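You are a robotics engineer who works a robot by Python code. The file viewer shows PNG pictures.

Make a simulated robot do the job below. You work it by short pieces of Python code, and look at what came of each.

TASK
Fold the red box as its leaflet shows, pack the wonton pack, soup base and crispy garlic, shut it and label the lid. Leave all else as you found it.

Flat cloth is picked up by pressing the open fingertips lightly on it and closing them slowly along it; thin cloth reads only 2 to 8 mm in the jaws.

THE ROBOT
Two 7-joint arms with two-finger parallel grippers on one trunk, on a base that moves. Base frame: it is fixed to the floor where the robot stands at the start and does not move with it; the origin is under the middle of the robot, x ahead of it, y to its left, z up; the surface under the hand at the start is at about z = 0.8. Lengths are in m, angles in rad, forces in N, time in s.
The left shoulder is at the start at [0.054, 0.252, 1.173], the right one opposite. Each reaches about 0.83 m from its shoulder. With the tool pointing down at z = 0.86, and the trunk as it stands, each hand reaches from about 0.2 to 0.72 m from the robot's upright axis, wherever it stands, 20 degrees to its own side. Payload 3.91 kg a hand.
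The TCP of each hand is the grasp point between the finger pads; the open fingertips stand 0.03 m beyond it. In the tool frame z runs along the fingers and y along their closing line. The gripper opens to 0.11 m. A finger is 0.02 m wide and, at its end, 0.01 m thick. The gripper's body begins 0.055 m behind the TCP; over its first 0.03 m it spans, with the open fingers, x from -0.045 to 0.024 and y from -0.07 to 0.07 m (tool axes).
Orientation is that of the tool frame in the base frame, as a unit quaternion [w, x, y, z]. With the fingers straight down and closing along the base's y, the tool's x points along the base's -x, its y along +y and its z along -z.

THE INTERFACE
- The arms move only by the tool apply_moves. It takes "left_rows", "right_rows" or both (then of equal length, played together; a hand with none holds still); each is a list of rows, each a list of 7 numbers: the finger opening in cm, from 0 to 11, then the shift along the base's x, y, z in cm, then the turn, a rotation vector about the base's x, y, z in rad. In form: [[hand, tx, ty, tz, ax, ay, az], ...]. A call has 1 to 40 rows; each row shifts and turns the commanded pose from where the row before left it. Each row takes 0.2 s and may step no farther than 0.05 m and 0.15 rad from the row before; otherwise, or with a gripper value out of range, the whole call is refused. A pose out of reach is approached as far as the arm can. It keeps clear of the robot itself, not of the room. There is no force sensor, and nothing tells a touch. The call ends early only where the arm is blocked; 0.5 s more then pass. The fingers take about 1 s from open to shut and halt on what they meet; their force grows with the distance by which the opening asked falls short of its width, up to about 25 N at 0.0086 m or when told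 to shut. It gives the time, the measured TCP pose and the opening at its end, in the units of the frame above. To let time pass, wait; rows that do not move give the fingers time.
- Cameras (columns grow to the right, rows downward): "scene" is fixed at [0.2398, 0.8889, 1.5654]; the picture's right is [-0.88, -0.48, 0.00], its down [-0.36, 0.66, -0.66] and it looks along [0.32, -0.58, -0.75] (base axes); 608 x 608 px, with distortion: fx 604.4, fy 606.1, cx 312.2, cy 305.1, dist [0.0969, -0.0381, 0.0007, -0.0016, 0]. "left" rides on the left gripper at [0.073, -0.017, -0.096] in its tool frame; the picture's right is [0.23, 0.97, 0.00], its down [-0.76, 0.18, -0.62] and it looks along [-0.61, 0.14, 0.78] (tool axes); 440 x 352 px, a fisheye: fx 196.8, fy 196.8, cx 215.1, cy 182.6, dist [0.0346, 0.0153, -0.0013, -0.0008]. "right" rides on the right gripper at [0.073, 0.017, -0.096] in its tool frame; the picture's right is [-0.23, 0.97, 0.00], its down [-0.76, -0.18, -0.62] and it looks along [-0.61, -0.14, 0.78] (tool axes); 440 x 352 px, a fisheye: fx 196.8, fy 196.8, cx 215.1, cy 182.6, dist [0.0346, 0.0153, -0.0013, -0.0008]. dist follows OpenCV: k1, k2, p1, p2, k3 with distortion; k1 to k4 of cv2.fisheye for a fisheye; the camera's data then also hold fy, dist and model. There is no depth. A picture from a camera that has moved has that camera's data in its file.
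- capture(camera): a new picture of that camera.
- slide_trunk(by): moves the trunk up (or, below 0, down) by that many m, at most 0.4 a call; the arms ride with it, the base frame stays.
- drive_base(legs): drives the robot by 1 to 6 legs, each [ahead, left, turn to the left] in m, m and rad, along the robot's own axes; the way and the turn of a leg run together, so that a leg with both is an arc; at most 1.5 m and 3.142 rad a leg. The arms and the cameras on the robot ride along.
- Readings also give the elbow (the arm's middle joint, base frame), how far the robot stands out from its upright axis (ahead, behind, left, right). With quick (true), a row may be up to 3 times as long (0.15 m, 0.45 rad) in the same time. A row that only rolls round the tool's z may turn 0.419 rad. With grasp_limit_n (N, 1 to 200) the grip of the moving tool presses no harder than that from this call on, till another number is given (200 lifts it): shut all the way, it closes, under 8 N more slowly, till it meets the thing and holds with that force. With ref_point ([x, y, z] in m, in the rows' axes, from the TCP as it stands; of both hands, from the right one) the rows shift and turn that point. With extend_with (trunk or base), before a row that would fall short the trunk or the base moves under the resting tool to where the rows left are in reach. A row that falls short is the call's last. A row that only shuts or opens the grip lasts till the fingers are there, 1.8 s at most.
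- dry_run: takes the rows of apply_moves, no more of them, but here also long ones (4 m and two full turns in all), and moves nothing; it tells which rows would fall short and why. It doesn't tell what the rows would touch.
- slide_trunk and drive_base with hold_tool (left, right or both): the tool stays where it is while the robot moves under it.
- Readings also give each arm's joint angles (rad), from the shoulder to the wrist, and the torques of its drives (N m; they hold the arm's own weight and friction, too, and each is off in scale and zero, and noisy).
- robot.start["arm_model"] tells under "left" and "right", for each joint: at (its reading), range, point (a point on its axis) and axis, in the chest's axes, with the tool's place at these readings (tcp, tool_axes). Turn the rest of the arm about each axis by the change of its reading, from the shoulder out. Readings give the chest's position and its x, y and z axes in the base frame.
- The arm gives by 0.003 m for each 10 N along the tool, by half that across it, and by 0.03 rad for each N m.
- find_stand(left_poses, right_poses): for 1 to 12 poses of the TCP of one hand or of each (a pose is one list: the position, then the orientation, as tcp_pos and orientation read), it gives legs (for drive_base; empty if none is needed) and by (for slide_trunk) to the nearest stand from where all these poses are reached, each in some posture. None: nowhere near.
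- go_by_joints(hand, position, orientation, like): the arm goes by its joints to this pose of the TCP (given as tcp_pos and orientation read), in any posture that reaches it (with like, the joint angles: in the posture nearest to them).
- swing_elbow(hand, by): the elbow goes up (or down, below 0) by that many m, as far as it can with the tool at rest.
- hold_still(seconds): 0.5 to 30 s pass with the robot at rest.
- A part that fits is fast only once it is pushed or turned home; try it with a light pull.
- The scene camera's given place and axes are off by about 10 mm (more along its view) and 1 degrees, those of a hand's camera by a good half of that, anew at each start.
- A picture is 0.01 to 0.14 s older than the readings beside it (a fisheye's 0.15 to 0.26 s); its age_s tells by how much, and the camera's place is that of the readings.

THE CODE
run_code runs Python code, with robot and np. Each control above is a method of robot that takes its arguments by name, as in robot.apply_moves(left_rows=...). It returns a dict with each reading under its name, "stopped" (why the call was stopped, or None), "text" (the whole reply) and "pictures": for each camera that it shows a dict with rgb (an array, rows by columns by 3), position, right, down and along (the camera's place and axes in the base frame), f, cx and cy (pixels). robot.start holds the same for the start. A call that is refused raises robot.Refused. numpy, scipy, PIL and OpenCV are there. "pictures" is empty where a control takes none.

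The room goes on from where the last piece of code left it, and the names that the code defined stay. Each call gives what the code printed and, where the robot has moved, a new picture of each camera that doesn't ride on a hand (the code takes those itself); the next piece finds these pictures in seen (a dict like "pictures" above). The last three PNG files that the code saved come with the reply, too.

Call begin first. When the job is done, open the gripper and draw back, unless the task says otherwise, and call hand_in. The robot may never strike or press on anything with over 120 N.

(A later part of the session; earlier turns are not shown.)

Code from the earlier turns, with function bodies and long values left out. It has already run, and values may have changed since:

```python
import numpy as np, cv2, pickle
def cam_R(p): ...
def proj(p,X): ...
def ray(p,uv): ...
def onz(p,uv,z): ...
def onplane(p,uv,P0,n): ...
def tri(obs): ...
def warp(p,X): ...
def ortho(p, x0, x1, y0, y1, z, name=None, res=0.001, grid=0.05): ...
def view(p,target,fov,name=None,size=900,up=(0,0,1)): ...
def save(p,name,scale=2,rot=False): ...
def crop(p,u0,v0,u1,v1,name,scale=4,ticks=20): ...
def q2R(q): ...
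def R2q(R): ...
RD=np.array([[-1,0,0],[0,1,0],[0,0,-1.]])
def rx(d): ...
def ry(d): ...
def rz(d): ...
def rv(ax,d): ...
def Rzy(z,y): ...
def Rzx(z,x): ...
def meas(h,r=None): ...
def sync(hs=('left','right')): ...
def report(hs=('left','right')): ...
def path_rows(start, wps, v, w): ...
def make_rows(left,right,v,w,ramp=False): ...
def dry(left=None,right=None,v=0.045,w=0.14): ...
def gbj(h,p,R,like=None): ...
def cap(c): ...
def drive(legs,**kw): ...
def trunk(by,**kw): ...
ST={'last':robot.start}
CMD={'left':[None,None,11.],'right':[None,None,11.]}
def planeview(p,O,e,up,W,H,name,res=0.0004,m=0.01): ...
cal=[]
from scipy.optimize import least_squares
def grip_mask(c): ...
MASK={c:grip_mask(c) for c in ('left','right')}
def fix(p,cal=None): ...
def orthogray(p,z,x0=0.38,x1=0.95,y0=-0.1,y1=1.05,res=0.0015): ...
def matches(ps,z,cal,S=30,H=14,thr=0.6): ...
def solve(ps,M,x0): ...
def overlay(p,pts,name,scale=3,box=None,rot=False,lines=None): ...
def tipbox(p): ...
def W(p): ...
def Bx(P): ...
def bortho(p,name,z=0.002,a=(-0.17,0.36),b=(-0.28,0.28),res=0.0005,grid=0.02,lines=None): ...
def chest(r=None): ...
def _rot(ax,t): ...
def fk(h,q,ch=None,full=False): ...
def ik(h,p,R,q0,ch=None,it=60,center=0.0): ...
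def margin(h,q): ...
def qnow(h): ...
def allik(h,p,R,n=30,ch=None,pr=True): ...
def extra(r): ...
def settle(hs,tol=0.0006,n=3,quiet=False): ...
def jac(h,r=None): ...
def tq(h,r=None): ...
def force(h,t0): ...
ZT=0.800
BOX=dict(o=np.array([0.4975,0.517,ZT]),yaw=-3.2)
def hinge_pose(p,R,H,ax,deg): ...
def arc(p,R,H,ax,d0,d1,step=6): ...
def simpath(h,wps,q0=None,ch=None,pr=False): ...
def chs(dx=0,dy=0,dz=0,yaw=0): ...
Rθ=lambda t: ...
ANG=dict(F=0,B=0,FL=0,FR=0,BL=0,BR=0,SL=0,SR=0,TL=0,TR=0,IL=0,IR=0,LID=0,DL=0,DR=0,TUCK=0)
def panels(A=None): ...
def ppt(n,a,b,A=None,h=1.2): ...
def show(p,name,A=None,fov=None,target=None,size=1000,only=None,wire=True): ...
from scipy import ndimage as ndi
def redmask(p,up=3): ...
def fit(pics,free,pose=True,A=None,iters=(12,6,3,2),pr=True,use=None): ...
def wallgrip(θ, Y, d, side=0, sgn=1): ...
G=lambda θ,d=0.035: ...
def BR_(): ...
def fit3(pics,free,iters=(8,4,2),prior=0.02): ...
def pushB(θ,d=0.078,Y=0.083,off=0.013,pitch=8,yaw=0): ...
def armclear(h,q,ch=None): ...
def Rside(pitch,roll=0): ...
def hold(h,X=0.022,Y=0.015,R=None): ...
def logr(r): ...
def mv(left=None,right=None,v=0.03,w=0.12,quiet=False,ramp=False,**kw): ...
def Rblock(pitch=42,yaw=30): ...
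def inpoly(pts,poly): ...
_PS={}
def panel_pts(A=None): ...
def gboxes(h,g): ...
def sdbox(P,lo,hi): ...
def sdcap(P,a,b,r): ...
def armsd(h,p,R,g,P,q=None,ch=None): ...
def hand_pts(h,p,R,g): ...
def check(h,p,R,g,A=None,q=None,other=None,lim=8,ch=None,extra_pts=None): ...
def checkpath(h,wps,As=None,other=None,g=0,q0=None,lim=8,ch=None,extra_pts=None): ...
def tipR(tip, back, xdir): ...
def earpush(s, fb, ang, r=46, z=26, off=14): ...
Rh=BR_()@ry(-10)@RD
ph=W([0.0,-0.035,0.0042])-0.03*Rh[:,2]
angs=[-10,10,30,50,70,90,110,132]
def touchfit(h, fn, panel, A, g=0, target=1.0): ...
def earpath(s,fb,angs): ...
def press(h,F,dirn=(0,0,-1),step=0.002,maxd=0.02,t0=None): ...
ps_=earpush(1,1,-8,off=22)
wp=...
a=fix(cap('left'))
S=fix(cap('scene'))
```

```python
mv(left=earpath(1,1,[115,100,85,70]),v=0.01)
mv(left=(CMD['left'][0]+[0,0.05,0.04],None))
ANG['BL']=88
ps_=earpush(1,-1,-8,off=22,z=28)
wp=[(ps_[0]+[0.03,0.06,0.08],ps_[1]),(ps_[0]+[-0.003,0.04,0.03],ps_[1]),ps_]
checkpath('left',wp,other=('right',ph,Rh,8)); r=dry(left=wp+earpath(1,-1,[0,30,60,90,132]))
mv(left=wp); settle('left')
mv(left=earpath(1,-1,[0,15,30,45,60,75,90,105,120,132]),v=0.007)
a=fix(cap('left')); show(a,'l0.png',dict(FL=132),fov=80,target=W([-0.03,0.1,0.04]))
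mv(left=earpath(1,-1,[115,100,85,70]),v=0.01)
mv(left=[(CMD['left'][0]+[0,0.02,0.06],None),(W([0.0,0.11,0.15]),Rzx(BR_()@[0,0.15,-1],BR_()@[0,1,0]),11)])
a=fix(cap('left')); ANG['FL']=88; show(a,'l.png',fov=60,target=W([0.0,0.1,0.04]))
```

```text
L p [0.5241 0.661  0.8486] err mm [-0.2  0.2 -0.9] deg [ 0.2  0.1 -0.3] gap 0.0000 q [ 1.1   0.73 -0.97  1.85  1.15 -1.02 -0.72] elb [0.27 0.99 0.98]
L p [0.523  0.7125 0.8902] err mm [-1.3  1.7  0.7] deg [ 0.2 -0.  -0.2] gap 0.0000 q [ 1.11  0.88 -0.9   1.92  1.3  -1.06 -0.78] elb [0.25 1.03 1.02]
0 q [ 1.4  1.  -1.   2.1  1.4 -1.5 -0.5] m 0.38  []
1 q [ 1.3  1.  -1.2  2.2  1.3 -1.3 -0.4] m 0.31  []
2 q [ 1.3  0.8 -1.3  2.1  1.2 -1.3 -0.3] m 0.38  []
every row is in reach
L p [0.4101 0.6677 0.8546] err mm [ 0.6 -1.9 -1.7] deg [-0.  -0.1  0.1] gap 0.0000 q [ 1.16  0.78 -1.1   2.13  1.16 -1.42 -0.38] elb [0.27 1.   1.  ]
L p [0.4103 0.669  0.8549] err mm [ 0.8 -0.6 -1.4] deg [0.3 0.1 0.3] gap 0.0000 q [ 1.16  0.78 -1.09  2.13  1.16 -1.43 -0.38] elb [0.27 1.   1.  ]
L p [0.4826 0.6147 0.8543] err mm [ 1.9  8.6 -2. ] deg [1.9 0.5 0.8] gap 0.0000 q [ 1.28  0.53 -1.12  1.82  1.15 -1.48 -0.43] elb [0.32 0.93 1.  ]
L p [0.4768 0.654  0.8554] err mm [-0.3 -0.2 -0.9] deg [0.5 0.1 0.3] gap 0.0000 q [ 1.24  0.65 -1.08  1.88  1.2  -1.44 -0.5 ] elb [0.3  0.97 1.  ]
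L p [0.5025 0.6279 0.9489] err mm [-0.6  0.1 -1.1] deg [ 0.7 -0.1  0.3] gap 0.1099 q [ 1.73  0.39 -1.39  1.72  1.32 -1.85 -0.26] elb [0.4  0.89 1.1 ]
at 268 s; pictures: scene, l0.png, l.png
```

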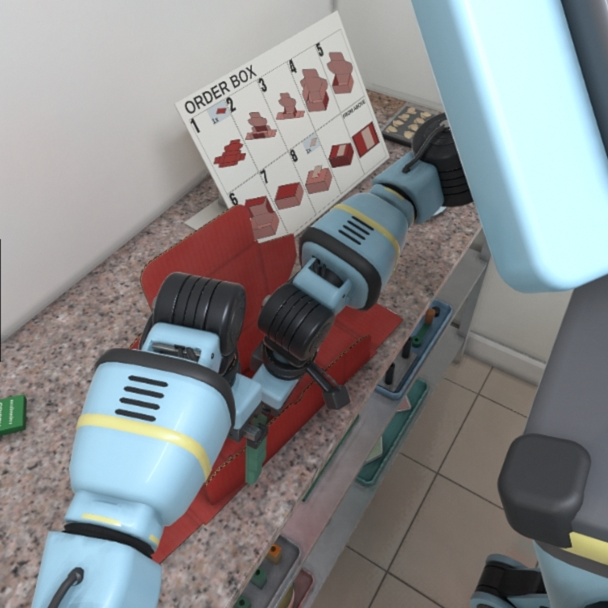

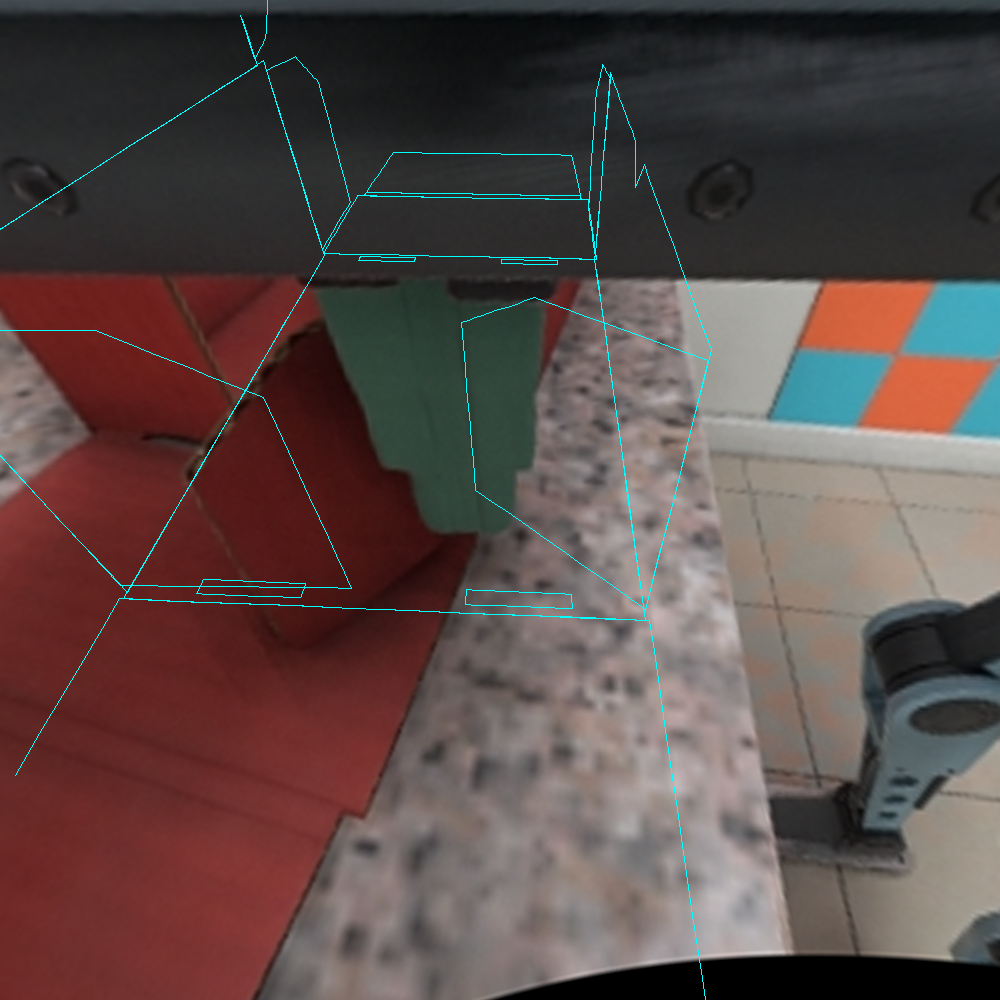

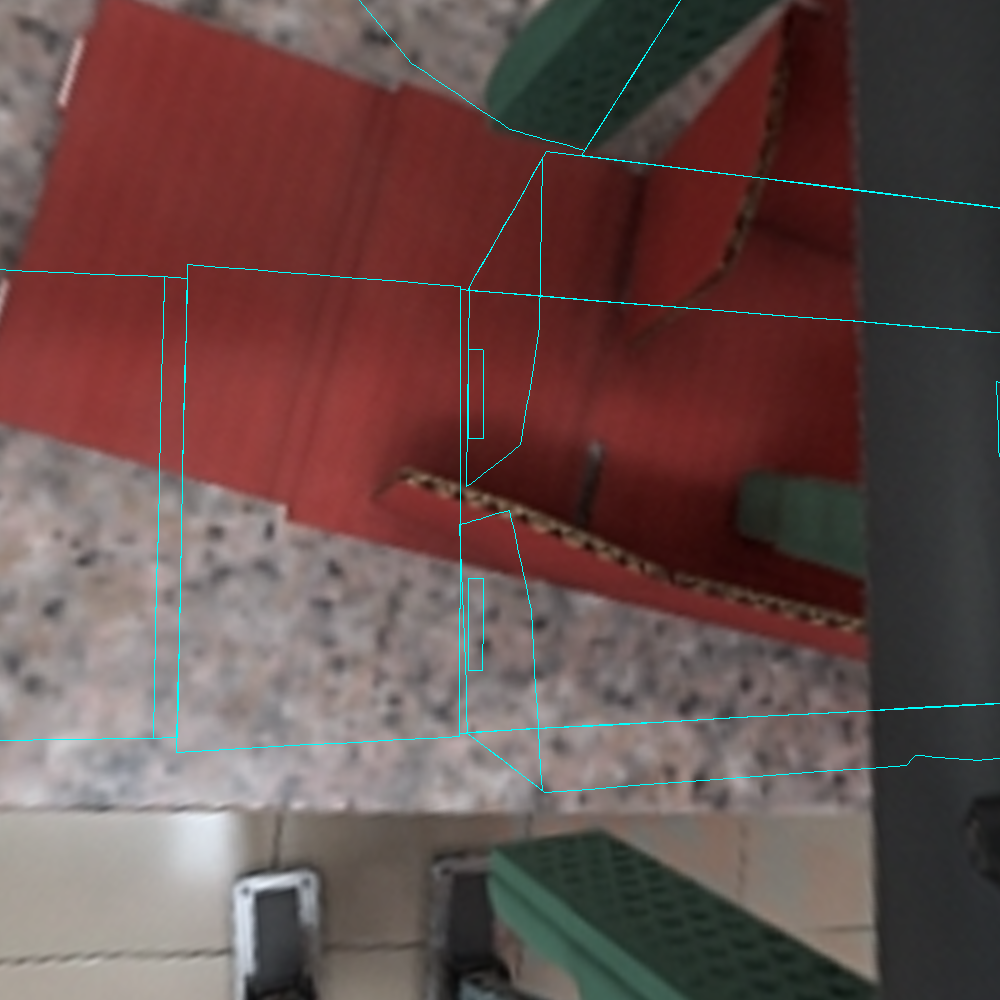

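```python
mv(left=([0.50,0.80,0.97],Rzx([0.1,-0.5,-1],[0,1,0]),11))
a2_=fix(cap('left')); S=fix(cap('scene')); b=fix(cap('right'))
BOX.update(o=np.array([0.525,0.465,ZT]),yaw=-19)
fit([S,a2_,b],['B','F','FL'],A=dict(B=85,F=97,FL=10,BL=85),iters=(20,12,6,3,2))
report()
show(S,'s.png'); overlay(a2_,None,'l.png',2.5,lines=list(panels().values()),rot=True); overlay(b,None,'r.png',2.5,lines=list(panels().values()),rot=True)
```

```text
L p [0.5002 0.8014 0.9697] err mm [ 0.2  1.4 -0.3] deg [0.2 0.2 0.2] gap 0.1099 q [ 1.49  1.12 -1.09  1.93  1.67 -1.3  -0.85] elb [0.24 1.08 1.11]
box [0.5255 0.4776 0.8   ] -12.87 {'B': np.float64(83.7), 'F': np.float64(105.4), 'FL': np.float64(37.7)} n [300, 215, 159] med px 0.45
L p [0.5002 0.8014 0.9697] err mm [ 0.2  1.4 -0.3] deg [0.2 0.2 0.2] gap 0.1099 q [ 1.49  1.12 -1.09  1.93  1.67 -1.3  -0.85] elb [0.24 1.08 1.11]
R p [0.5022 0.481  0.8338] err mm [ 3.2 -1.8  9.1] deg [ 0.  -0.4 -0.4] gap 0.0792 q [ 1.73  0.36 -1.74  1.73  1.12 -1.33  1.44] elb [0.39 0.19 1.09]
at 270 s; pictures: scene, s.png, l.png, r.png
```

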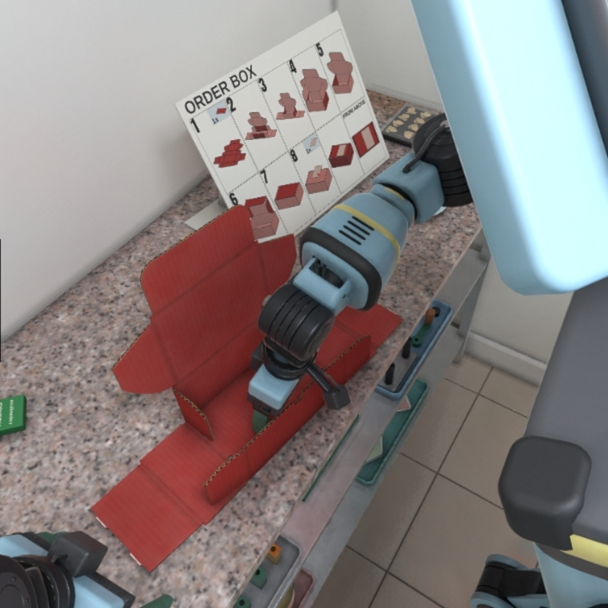

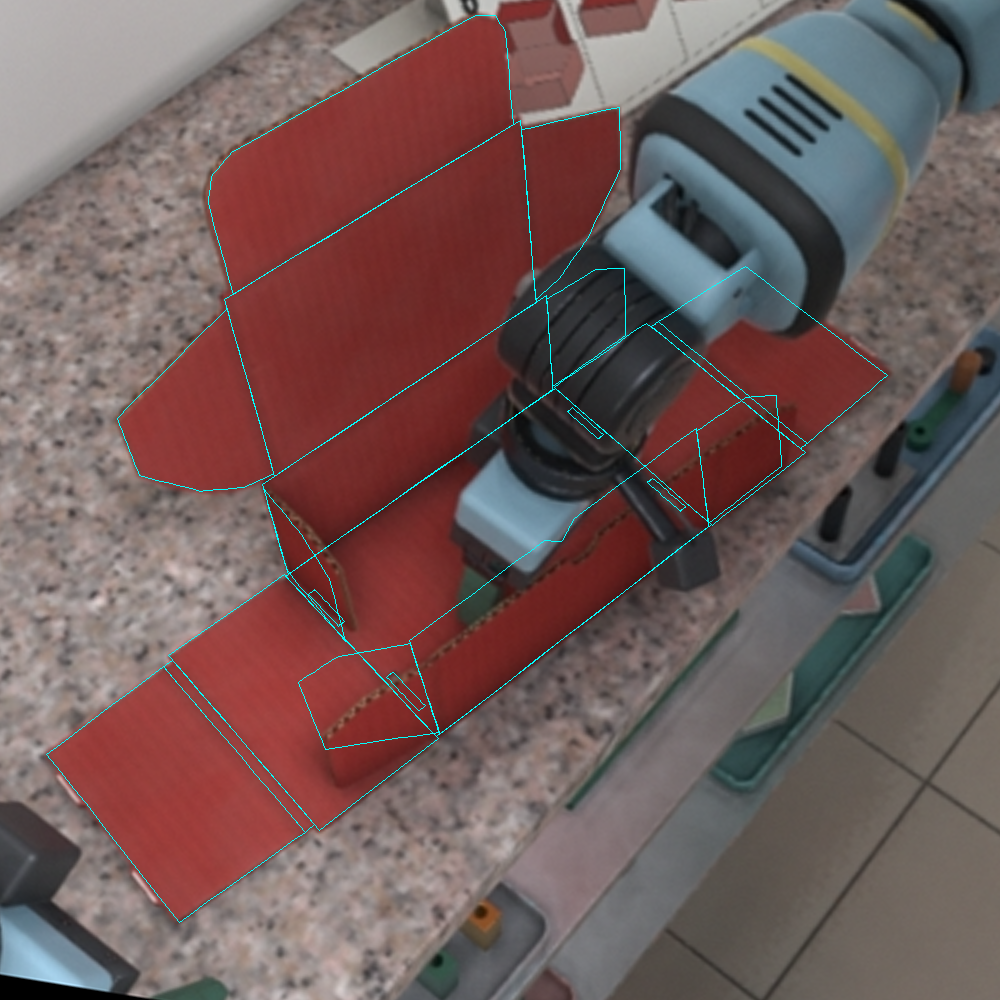

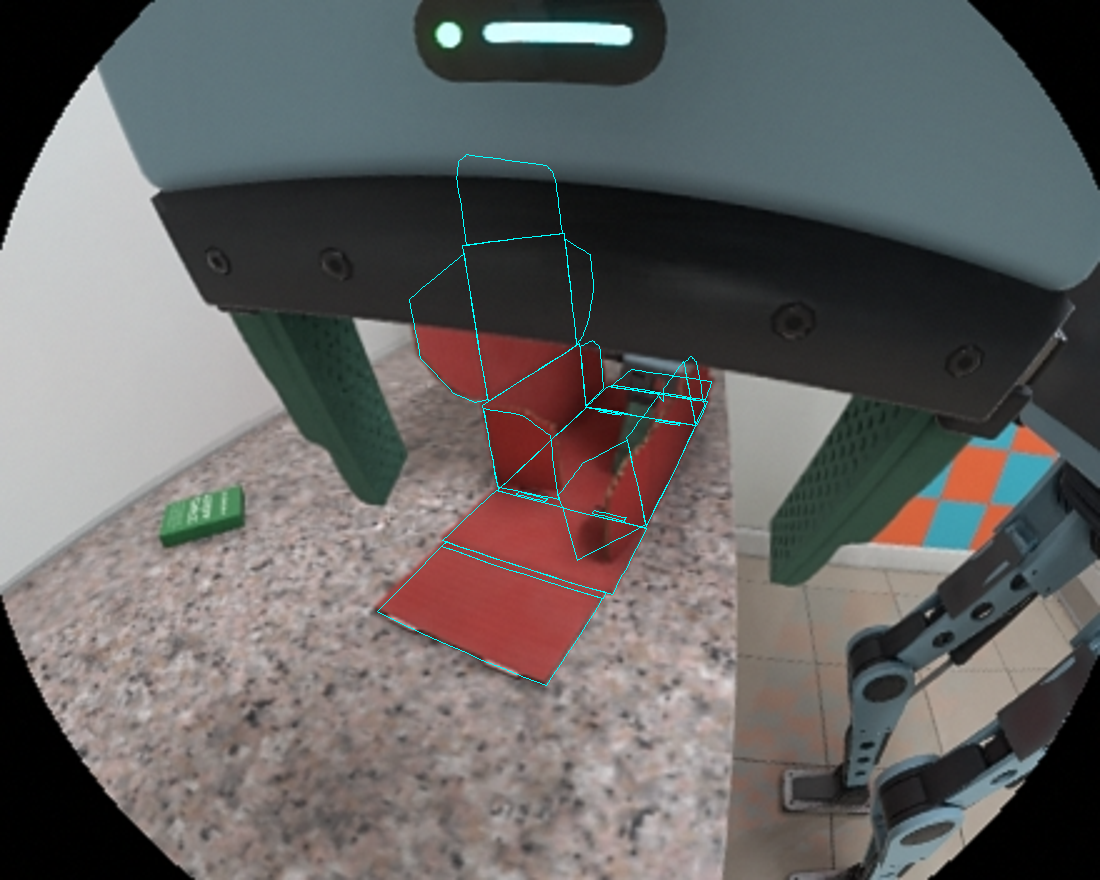

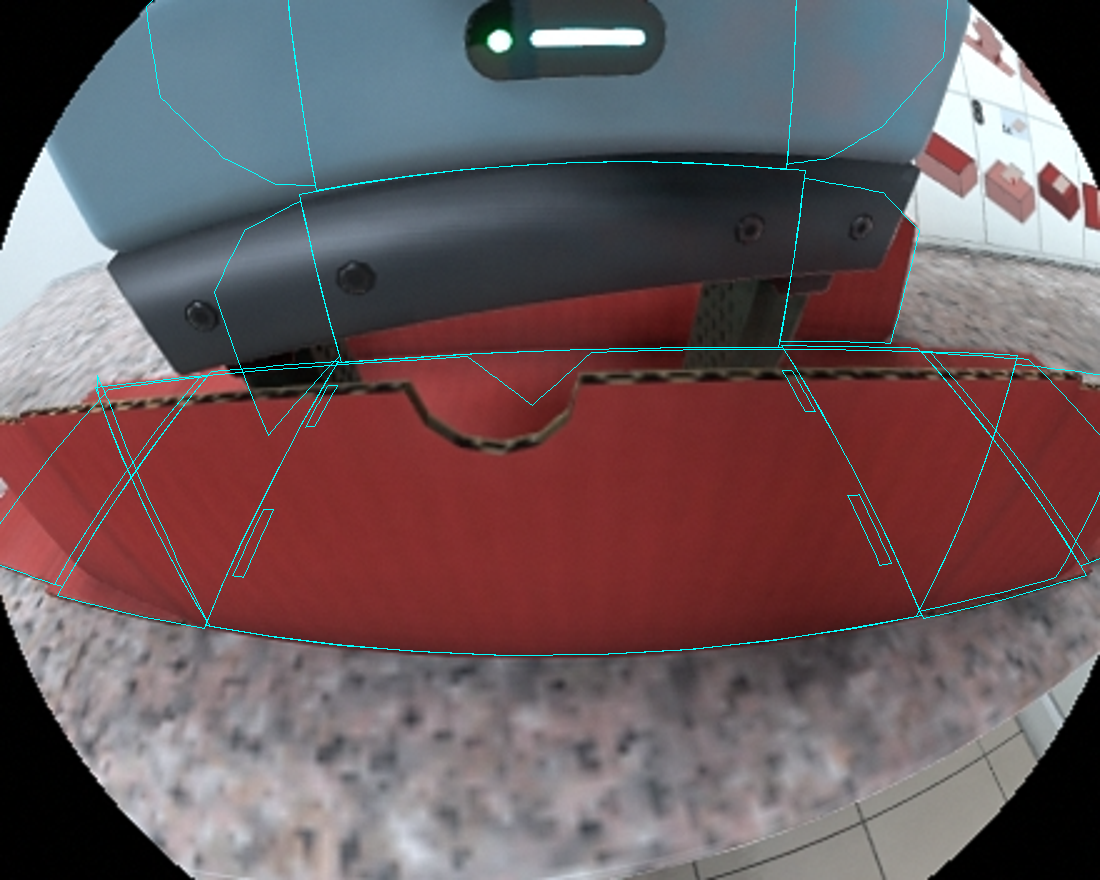

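```python
lib7=r'''
from scipy.spatial import cKDTree
HINGE={'base':[0,1,2,3],'F':[0,5,6],'B':[0,2,3],'LID':[3],'TUCK':[7]}
def free_edges(P):
    out=[]
    for k,L in P.items():
        n=len(L)-1
        if k=='base': continue
        elif k=='F': idx=[1,2,3,4]
        elif k in('B','LID'): idx=[]
        elif k[0] in 'ST' and k!='TUCK': idx=[0,2]
        else: idx=list(range(n-1))
        out+=[(k,i) for i in idx]
    return out
def brown(p):
    im=p['rgb'].astype(np.float32); R_,G_,B_=im[...,0],im[...,1],im[...,2]
    s=im.sum(-1)+20
    t=(G_-B_)/s; red=(R_-G_)/s
    rm=redmask(p,1)>0; base=np.median(t[rm]) if rm.any() else 0
    near=ndi.distance_transform_edt(~rm)<3.5
    return (t-base>0.04)&(red>0.03)&near
def fit(pics,free,pose=True,A=None,iters=(10,5,3,2),pr=True,prior=0.03,six=False,wb=1.0):
    up=3; A=dict(ANG,**(A or {})); D=[]; BP=[]
    for p in pics:
        m=redmask(p,up); D.append((ndi.distance_transform_edt(1-m)-ndi.distance_transform_edt(m))/up)
        v,u=np.nonzero(brown(p)); BP.append(np.c_[u,v].astype(float))
    x=np.r_[BOX['o'][:2]*1000,BOX['yaw'],[A[k] for k in free]]
    if six: x=np.r_[x,BOX['o'][2]*1000,BOX.get('pitch',0),BOX.get('roll',0)]
    x0=x.copy(); NS={}
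    def setx(x):
        if pose: BOX['o']=np.array([x[0]/1000,x[1]/1000,x[-3]/1000 if six else BOX['o'][2]]); BOX['yaw']=x[2]
        if six: BOX['pitch'],BOX['roll']=x[-2:]
        for k,v in zip(free,x[3:]): A[k]=v
        return {k:v for k,v in panels(A).items() if not k.startswith('slot')}
    def samples(P,edges=None,step=0.006):
        S=[]
        for k,i in edges or [(k,i) for k,L in P.items() for i in range(len(L)-1)]:
            L=P[k]; n=NS.setdefault((k,i,step),max(1,int(np.linalg.norm(L[i+1]-L[i])/step))); t=(np.arange(n)[:,None]+0.5)/n; S.append(L[i]*(1-t)+L[i+1]*t)
        return np.concatenate(S)
    for sc in iters:
        P=setx(x); S=samples(P); FE=free_edges(P); E=samples(P,FE,0.0007); sel=[]; bs=[]
        for p,sd,bp in zip(pics,D,BP):
            H,Wd=sd.shape; m=np.zeros((H,Wd),np.uint8)
            for k,L in P.items():
                LL=np.concatenate([np.linspace(L[i],L[i+1],8) for i in range(len(L)-1)]); uv=proj(p,LL); uv=uv[uv[:,0]>-3000]
                if len(uv)>2: cv2.fillPoly(m,[np.round((uv+0.5)*up-0.5).astype(np.int32)],1)
            m=cv2.morphologyEx(m,cv2.MORPH_CLOSE,np.ones((9,9),np.uint8)); dm=ndi.distance_transform_edt(m)
            uv=(proj(p,S)+0.5)*up-0.5; ok=(uv[:,0]>6)&(uv[:,0]<Wd-7)&(uv[:,1]>6)&(uv[:,1]<H-7)
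            ii=np.where(ok)[0]; u=np.round(uv[ii]).astype(int); ok2=(dm[u[:,1],u[:,0]]<2.5)&(np.abs(sd[u[:,1],u[:,0]])<3*sc)
            if p['cam']!='scene':
                mk=MASK[p['cam']] if p.get('gap',1)>0.1 else BODYMASK[p['cam']]
                ok2&=mk[u[:,1]//up,u[:,0]//up]>0
            sel.append(ii[ok2])
            if len(bp):
                d,_=cKDTree(proj(p,E)).query(bp); b=bp[d<3*sc]; bs.append(b[::max(1,len(b)//200)])
            else: bs.append(bp)
        def res(x):
            P=setx(x); S=samples(P); E=samples(P,FE,0.0007); r=[]
            for p,sd,ii,b in zip(pics,D,sel,bs):
                uv=(proj(p,S[ii])+0.5)*up-0.5; r.append(ndi.map_coordinates(sd,[uv[:,1],uv[:,0]],order=1,mode='nearest')+0.3)
                if len(b):
                    e2=proj(p,E); d,j=cKDTree(e2).query(b); j2=np.clip(j+1,0,len(e2)-1); j1=np.clip(j-1,0,len(e2)-1); tg=e2[j2]-e2[j1]; dv=b-e2[j]
                    r.append(wb*d*np.sign(tg[:,0]*dv[:,1]-tg[:,1]*dv[:,0]))
            return np.r_[np.concatenate(r),(x-x0)*prior]
        s=least_squares(res,x,loss='cauchy',f_scale=sc/2,max_nfev=12,jac=lambda x:np.stack([np.clip((res(x+0.3*e_)-res(x-0.3*e_))/0.6,-6,6) for e_ in np.eye(len(x))],1)); x=s.x
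    setx(x); ANG.update(A)
    if pr: print('box',BOX['o'].round(4),round(BOX['yaw'],2),(round(BOX['pitch'],1),round(BOX['roll'],1)) if six else '',{k:round(float(A[k]),1) for k in free},'n',[len(i) for i in sel],[len(b) for b in bs],'med px %.2f'%np.median(np.abs(s.fun)))
'''
open('lib7.py','w').write(lib7); exec(lib7)
BODYMASK={}
for c,poly in (('left',[(440,325),(378,226),(358,226),(40,178),(8,228),(0,352),(440,352)]),('right',[(440,300),(396,245),(372,198),(85,240),(70,284),(50,352),(440,352)])):
    m=np.ones((352,440),np.uint8)*255; cv2.fillPoly(m,[np.array(poly,np.int32)],0); m[cal[0 if c=='left' else 1]['rgb'].max(-1)<20]=0; BODYMASK[c]=cv2.erode(m,np.ones((7,7),np.uint8))
pm,Rm=meas('right')
mv(right=[(pm+[0,0,0.006],None),(pm+[0.015,0,0.012],None),(pm+[0.012,0,0.10],None),(W([-0.03,-0.12,0.19]),BR_()@rx(15)@RD,11)],v=0.015)
a=fix(cap('left')); S=fix(cap('scene')); b=fix(cap('right'))
fit([S,a,b],['B','F','FL','BL'],A=dict(B=85,F=97,FL=10,BL=92))
show(S,'s.png'); overlay(b,None,'r.png',2.5,lines=list(panels().values()),rot=True)
```

```text
R p [0.4702 0.3674 0.9906] err mm [0.7 0.1 0.6] deg [-0.3 -0.1  0. ] gap 0.1099 q [ 1.88  0.87 -1.46  2.06  1.58 -1.38  1.4 ] elb [0.31 0.05 1.16]
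box [0.5245 0.4779 0.8   ] -12.83  {'B': 83.3, 'F': 93.5, 'FL': 8.4, 'BL': 90.9} n [344, 215, 255] [155, 7, 223] med px 0.56
at 274 s; pictures: scene, s.png, r.png
```

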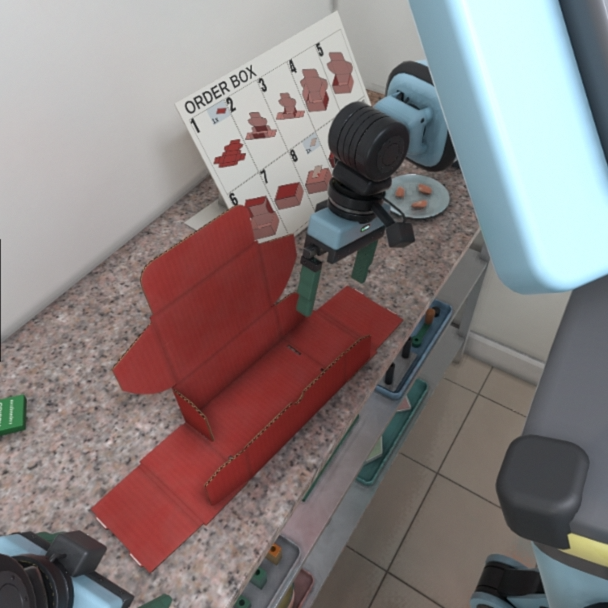

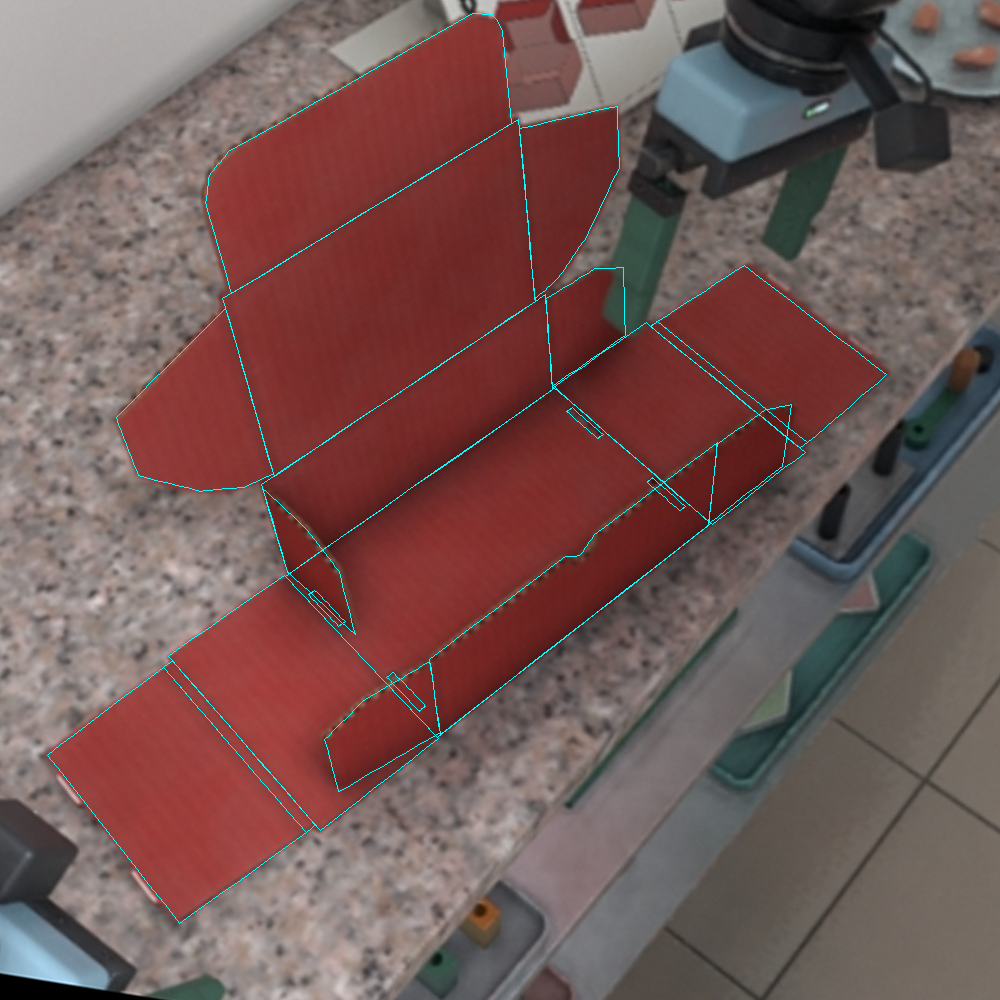

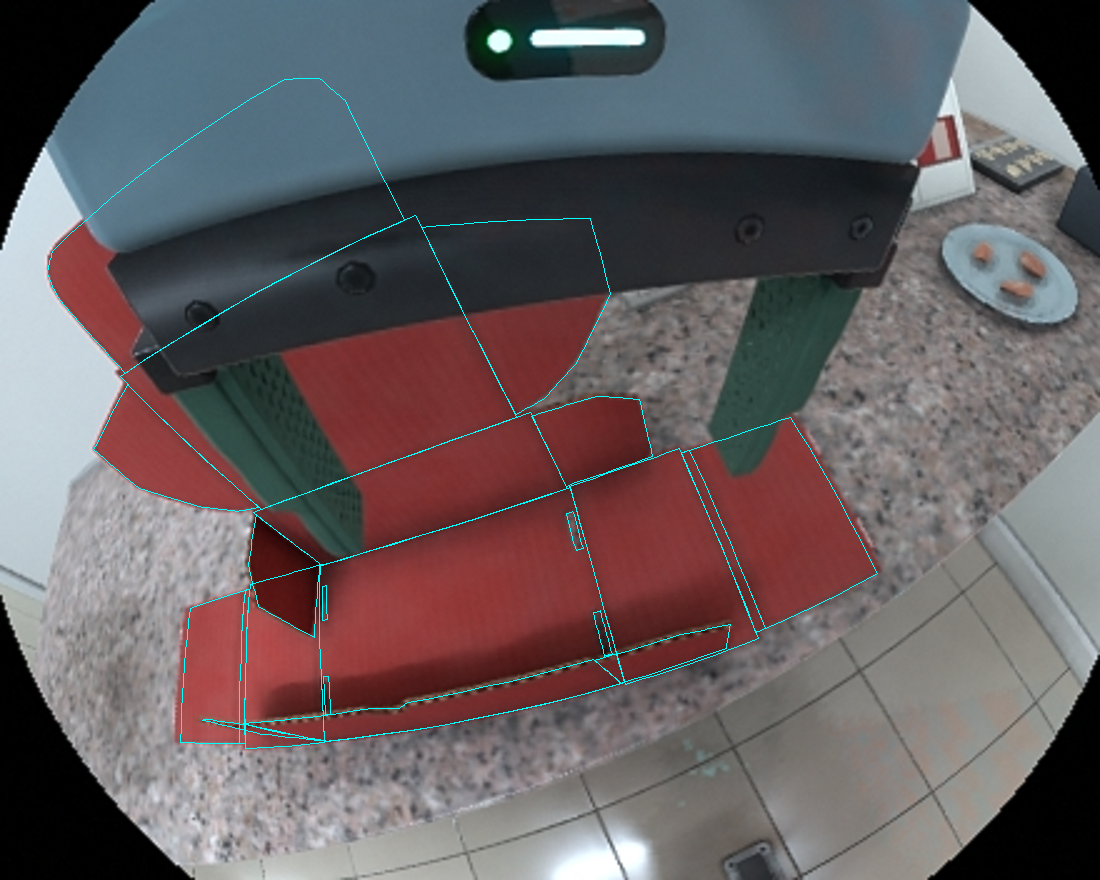

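```python
def wallgrip(θ,Y,d,side=0,sgn=1):
    zt=BR_()@rz(side)@[1,0,0]; R0=Rzy(zt,[0,0,-sgn]); p0=W([-0.066-d,Y,0.0012])-0.03*zt
    return hinge_pose(p0,R0,W([-0.066,0,0.0012]),BR_()@[0,1,0],θ)
G=lambda θ,d=0.03: wallgrip(θ,-0.015,d,25)
wp=[(*G(92,0.12),4),(*G(93.5),4)]
checkpath('right',wp); dry(right=wp)
mv(right=wp[:1]); mv(right=wp[1:],v=0.02); settle('right')
mv(right=(None,None,0))
BOX.update(o=np.array([0.515,0.52,ZT]),yaw=-3)
p,R=G(91); mv(right=(p+[0,0,0.003],R),v=0.008,w=0.04); mv(right=(p,R))
pl,Rl_=tipR([28,55,6],[-0.05,0.45,0.89],[0,1,0])
wp=[(pl+[-0.02,0.06,0.13],Rl_,0),(pl+[0,0,0.02],Rl_,0),(pl+[0,0,0.005],Rl_,0)]
checkpath('left',wp,other=('right',*G(91),0)); dry(left=wp)
```

```text
0 q [ 1.8  0.7 -1.5  2.   1.4 -1.2 -0. ] m 0.47  []
1 q [ 1.6  0.7 -1.5  1.9  1.3 -1.1 -0.1] m 0.57  []
every row is in reach
R p [0.4579 0.4634 0.9487] err mm [-1.1 -1.1  0.4] deg [-0.3 -0.1 -0.1] gap 0.0398 q [ 1.77  0.7  -1.52  2.04  1.44 -1.14 -0.02] elb [0.35 0.09 1.12]
R p [0.4558 0.4626 0.8596] err mm [-1.6 -2.2  1.3] deg [-0.1 -0.1 -0.1] gap 0.0398 q [ 1.62  0.68 -1.61  1.95  1.31 -1.01 -0.07] elb [0.33 0.1  1.08]
R p [0.4582 0.4653 0.8588] err mm [0.8 0.5 0.5] deg [ 0.4  0.1 -0.1] gap 0.0398 q [ 1.62  0.68 -1.6   1.94  1.32 -1.   -0.08] elb [0.33 0.1  1.08]
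R p [0.4581 0.4652 0.8591] err mm [0.7 0.4 0.8] deg [ 0.4  0.1 -0.1] gap 0.0028 q [ 1.62  0.68 -1.6   1.94  1.32 -1.   -0.08] elb [0.33 0.1  1.08]
R p [0.4492 0.4958 0.8612] err mm [ 0.6  0.  -0.2] deg [0.2 0.4 0.2] gap 0.0028 q [ 1.63  0.59 -1.61  1.92  1.34 -1.03 -0.2 ] elb [0.35 0.12 1.08]
R p [0.449  0.4967 0.8578] err mm [ 0.4  0.9 -0.6] deg [0.2 0.4 0.2] gap 0.0028 q [ 1.62  0.58 -1.61  1.91  1.34 -1.02 -0.21] elb [0.36 0.13 1.08]
0 q [ 1.6  0.7 -1.2  1.8  1.5 -1.3 -0.6] m 0.69  []
1 q [ 1.5  0.5 -1.3  1.6  1.4 -1.2 -0.7] m 0.85  ['LID/body -13', 'BL/fin+ 6', 'BL/fin- 8', 'DL/body -14']
2 q [ 1.4  0.5 -1.3  1.5  1.4 -1.1 -0.7] m 0.87  ['base/tip+ 6', 'base/tip- 5', 'B/body 7', 'LID/body -14', 'BL/fin+ -1', 'BL/fin- 1', 'BL/body 6', 'DL/body -16', 'table 6']
every row is in reach
at 283 s; pictures: scene
```

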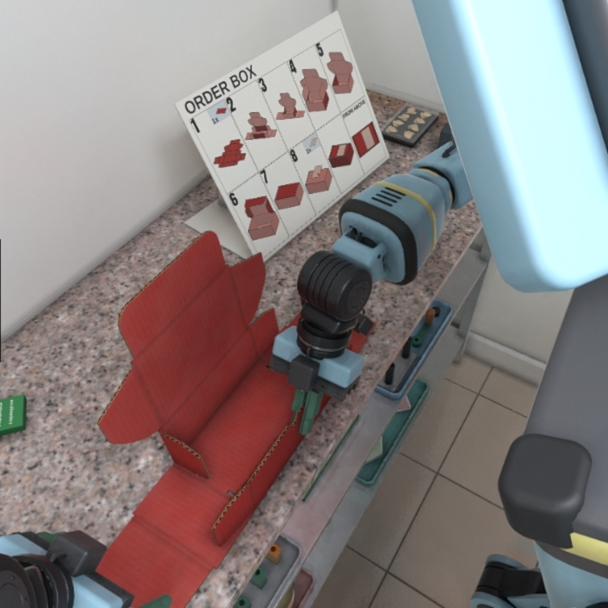

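```python
ANG['F']=91
pl,Rl_=tipR([12,60,5],[-0.1,0.22,0.97],[-1,0,0])
wp=[(pl+[-0.02,0.06,0.13],Rl_,0),(pl+[0,0,0.03],Rl_,0),(pl+[0,0,0.005],Rl_,0)]
checkpath('left',wp,other=('right',*G(91),0)); r=dry(left=wp)
checkpath('right',[G(75),G(60)],[dict(F=75),dict(F=60)],other=('left',pl,Rl_,0)); r=dry(right=[G(75),G(60)])
```

```text
0 q [ 1.7  0.6 -1.3  1.9  1.4 -1.5  1.2] m 0.51  []
1 q [ 1.6  0.4 -1.4  1.7  1.2 -1.3  1.2] m 0.68  []
2 q [ 1.5  0.4 -1.5  1.6  1.2 -1.3  1.1] m 0.73  ['base/tip+ 6', 'table 7']
every row is in reach
0 q [ 1.6  0.6 -1.6  2.1  0.9 -1.1  0. ] m 0.40  ['F/tip+ 0', 'F/tip- 0', 'F/fin+ 0', 'F/fin- 0']
1 q [ 1.4  0.6 -1.6  2.2  0.4 -1.2  0.1] m 0.28  ['F/tip+ 0', 'F/tip- 0', 'F/fin+ 0', 'F/fin- 0']
every row is in reach
at 283 s; pictures: scene
```

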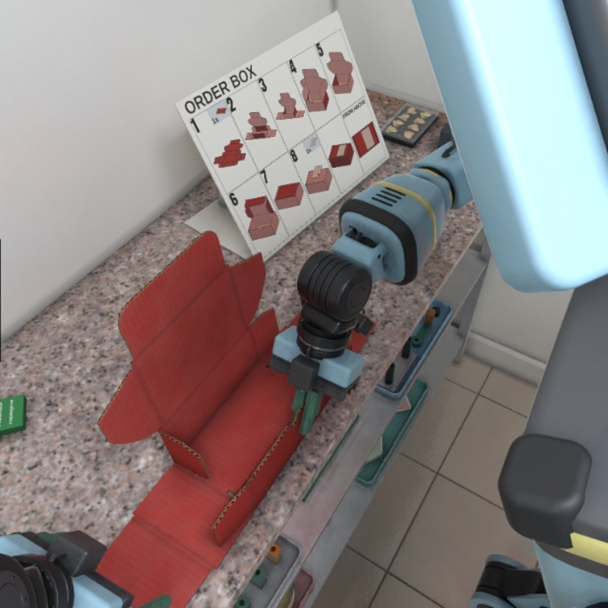

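```python
mv(left=wp[:1]); mv(left=wp[1:],v=0.02); settle('left')
tl=press('left',12)
mv(right=[G(t) for t in (85,78,72,66,60)],v=0.006)
mv(right=[G(t) for t in (68,76,85)],v=0.006)
mv(right=(None,None,4))
S=fix(cap('scene')); a=fix(cap('left')); b=fix(cap('right'))
fit([S,a,b],['F','FL'],A=dict(F=88))
show(S,'s.png'); overlay(b,None,'r.png',2.5,lines=list(panels().values()),rot=True);overlay(a,None,'l.png',2.5,lines=list(panels().values()),rot=True)
```

```text
L p [0.5087 0.6467 0.9632] err mm [ 1.2  0.7 -0.9] deg [-0.2  0.2  0.2] gap 0.0000 q [ 1.61  0.62 -1.21  1.89  1.34 -1.55  1.16] elb [0.36 0.96 1.09]
L p [0.5278 0.5868 0.8377] err mm [ 0.3  0.8 -1.4] deg [-0.2  0.2  0.2] gap 0.0000 q [ 1.47  0.43 -1.36  1.63  1.14 -1.34  1.11] elb [0.36 0.9  1.03]
L p [0.5281 0.5849 0.8395] err mm [ 0.6 -1.1  0.4] deg [ 0.  -0.2  0.2] gap 0.0000 q [ 1.47  0.43 -1.36  1.63  1.13 -1.35  1.12] elb [0.36 0.9  1.03]
press left travel 0.012 force [-2.   4.9 14.1]
R p [0.4176 0.4975 0.851 ] err mm [-1.5  0.2  0.3] deg [ 0.1  0.4 -0.1] gap 0.0028 q [ 1.5   0.62 -1.72  2.23  0.42 -1.14  0.18] elb [0.33 0.11 1.04]
R p [0.4434 0.4969 0.8598] err mm [0.7 0.8 1.6] deg [0.2 0.4 0.1] gap 0.0028 q [ 1.65  0.6  -1.66  1.99  1.18 -0.99 -0.1 ] elb [0.35 0.12 1.09]
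R p [0.4441 0.4967 0.8595] err mm [1.4 0.6 1.3] deg [ 0.2  0.2 -0.1] gap 0.0394 q [ 1.65  0.6  -1.66  1.99  1.18 -0.99 -0.11] elb [0.35 0.12 1.08]
box [0.5153 0.5218 0.8   ] -2.13  {'F': 85.2, 'FL': 7.9} n [230, 48, 99] [180, 210, 228] med px 1.37
at 298 s; pictures: scene, s.png, r.png, l.png
```

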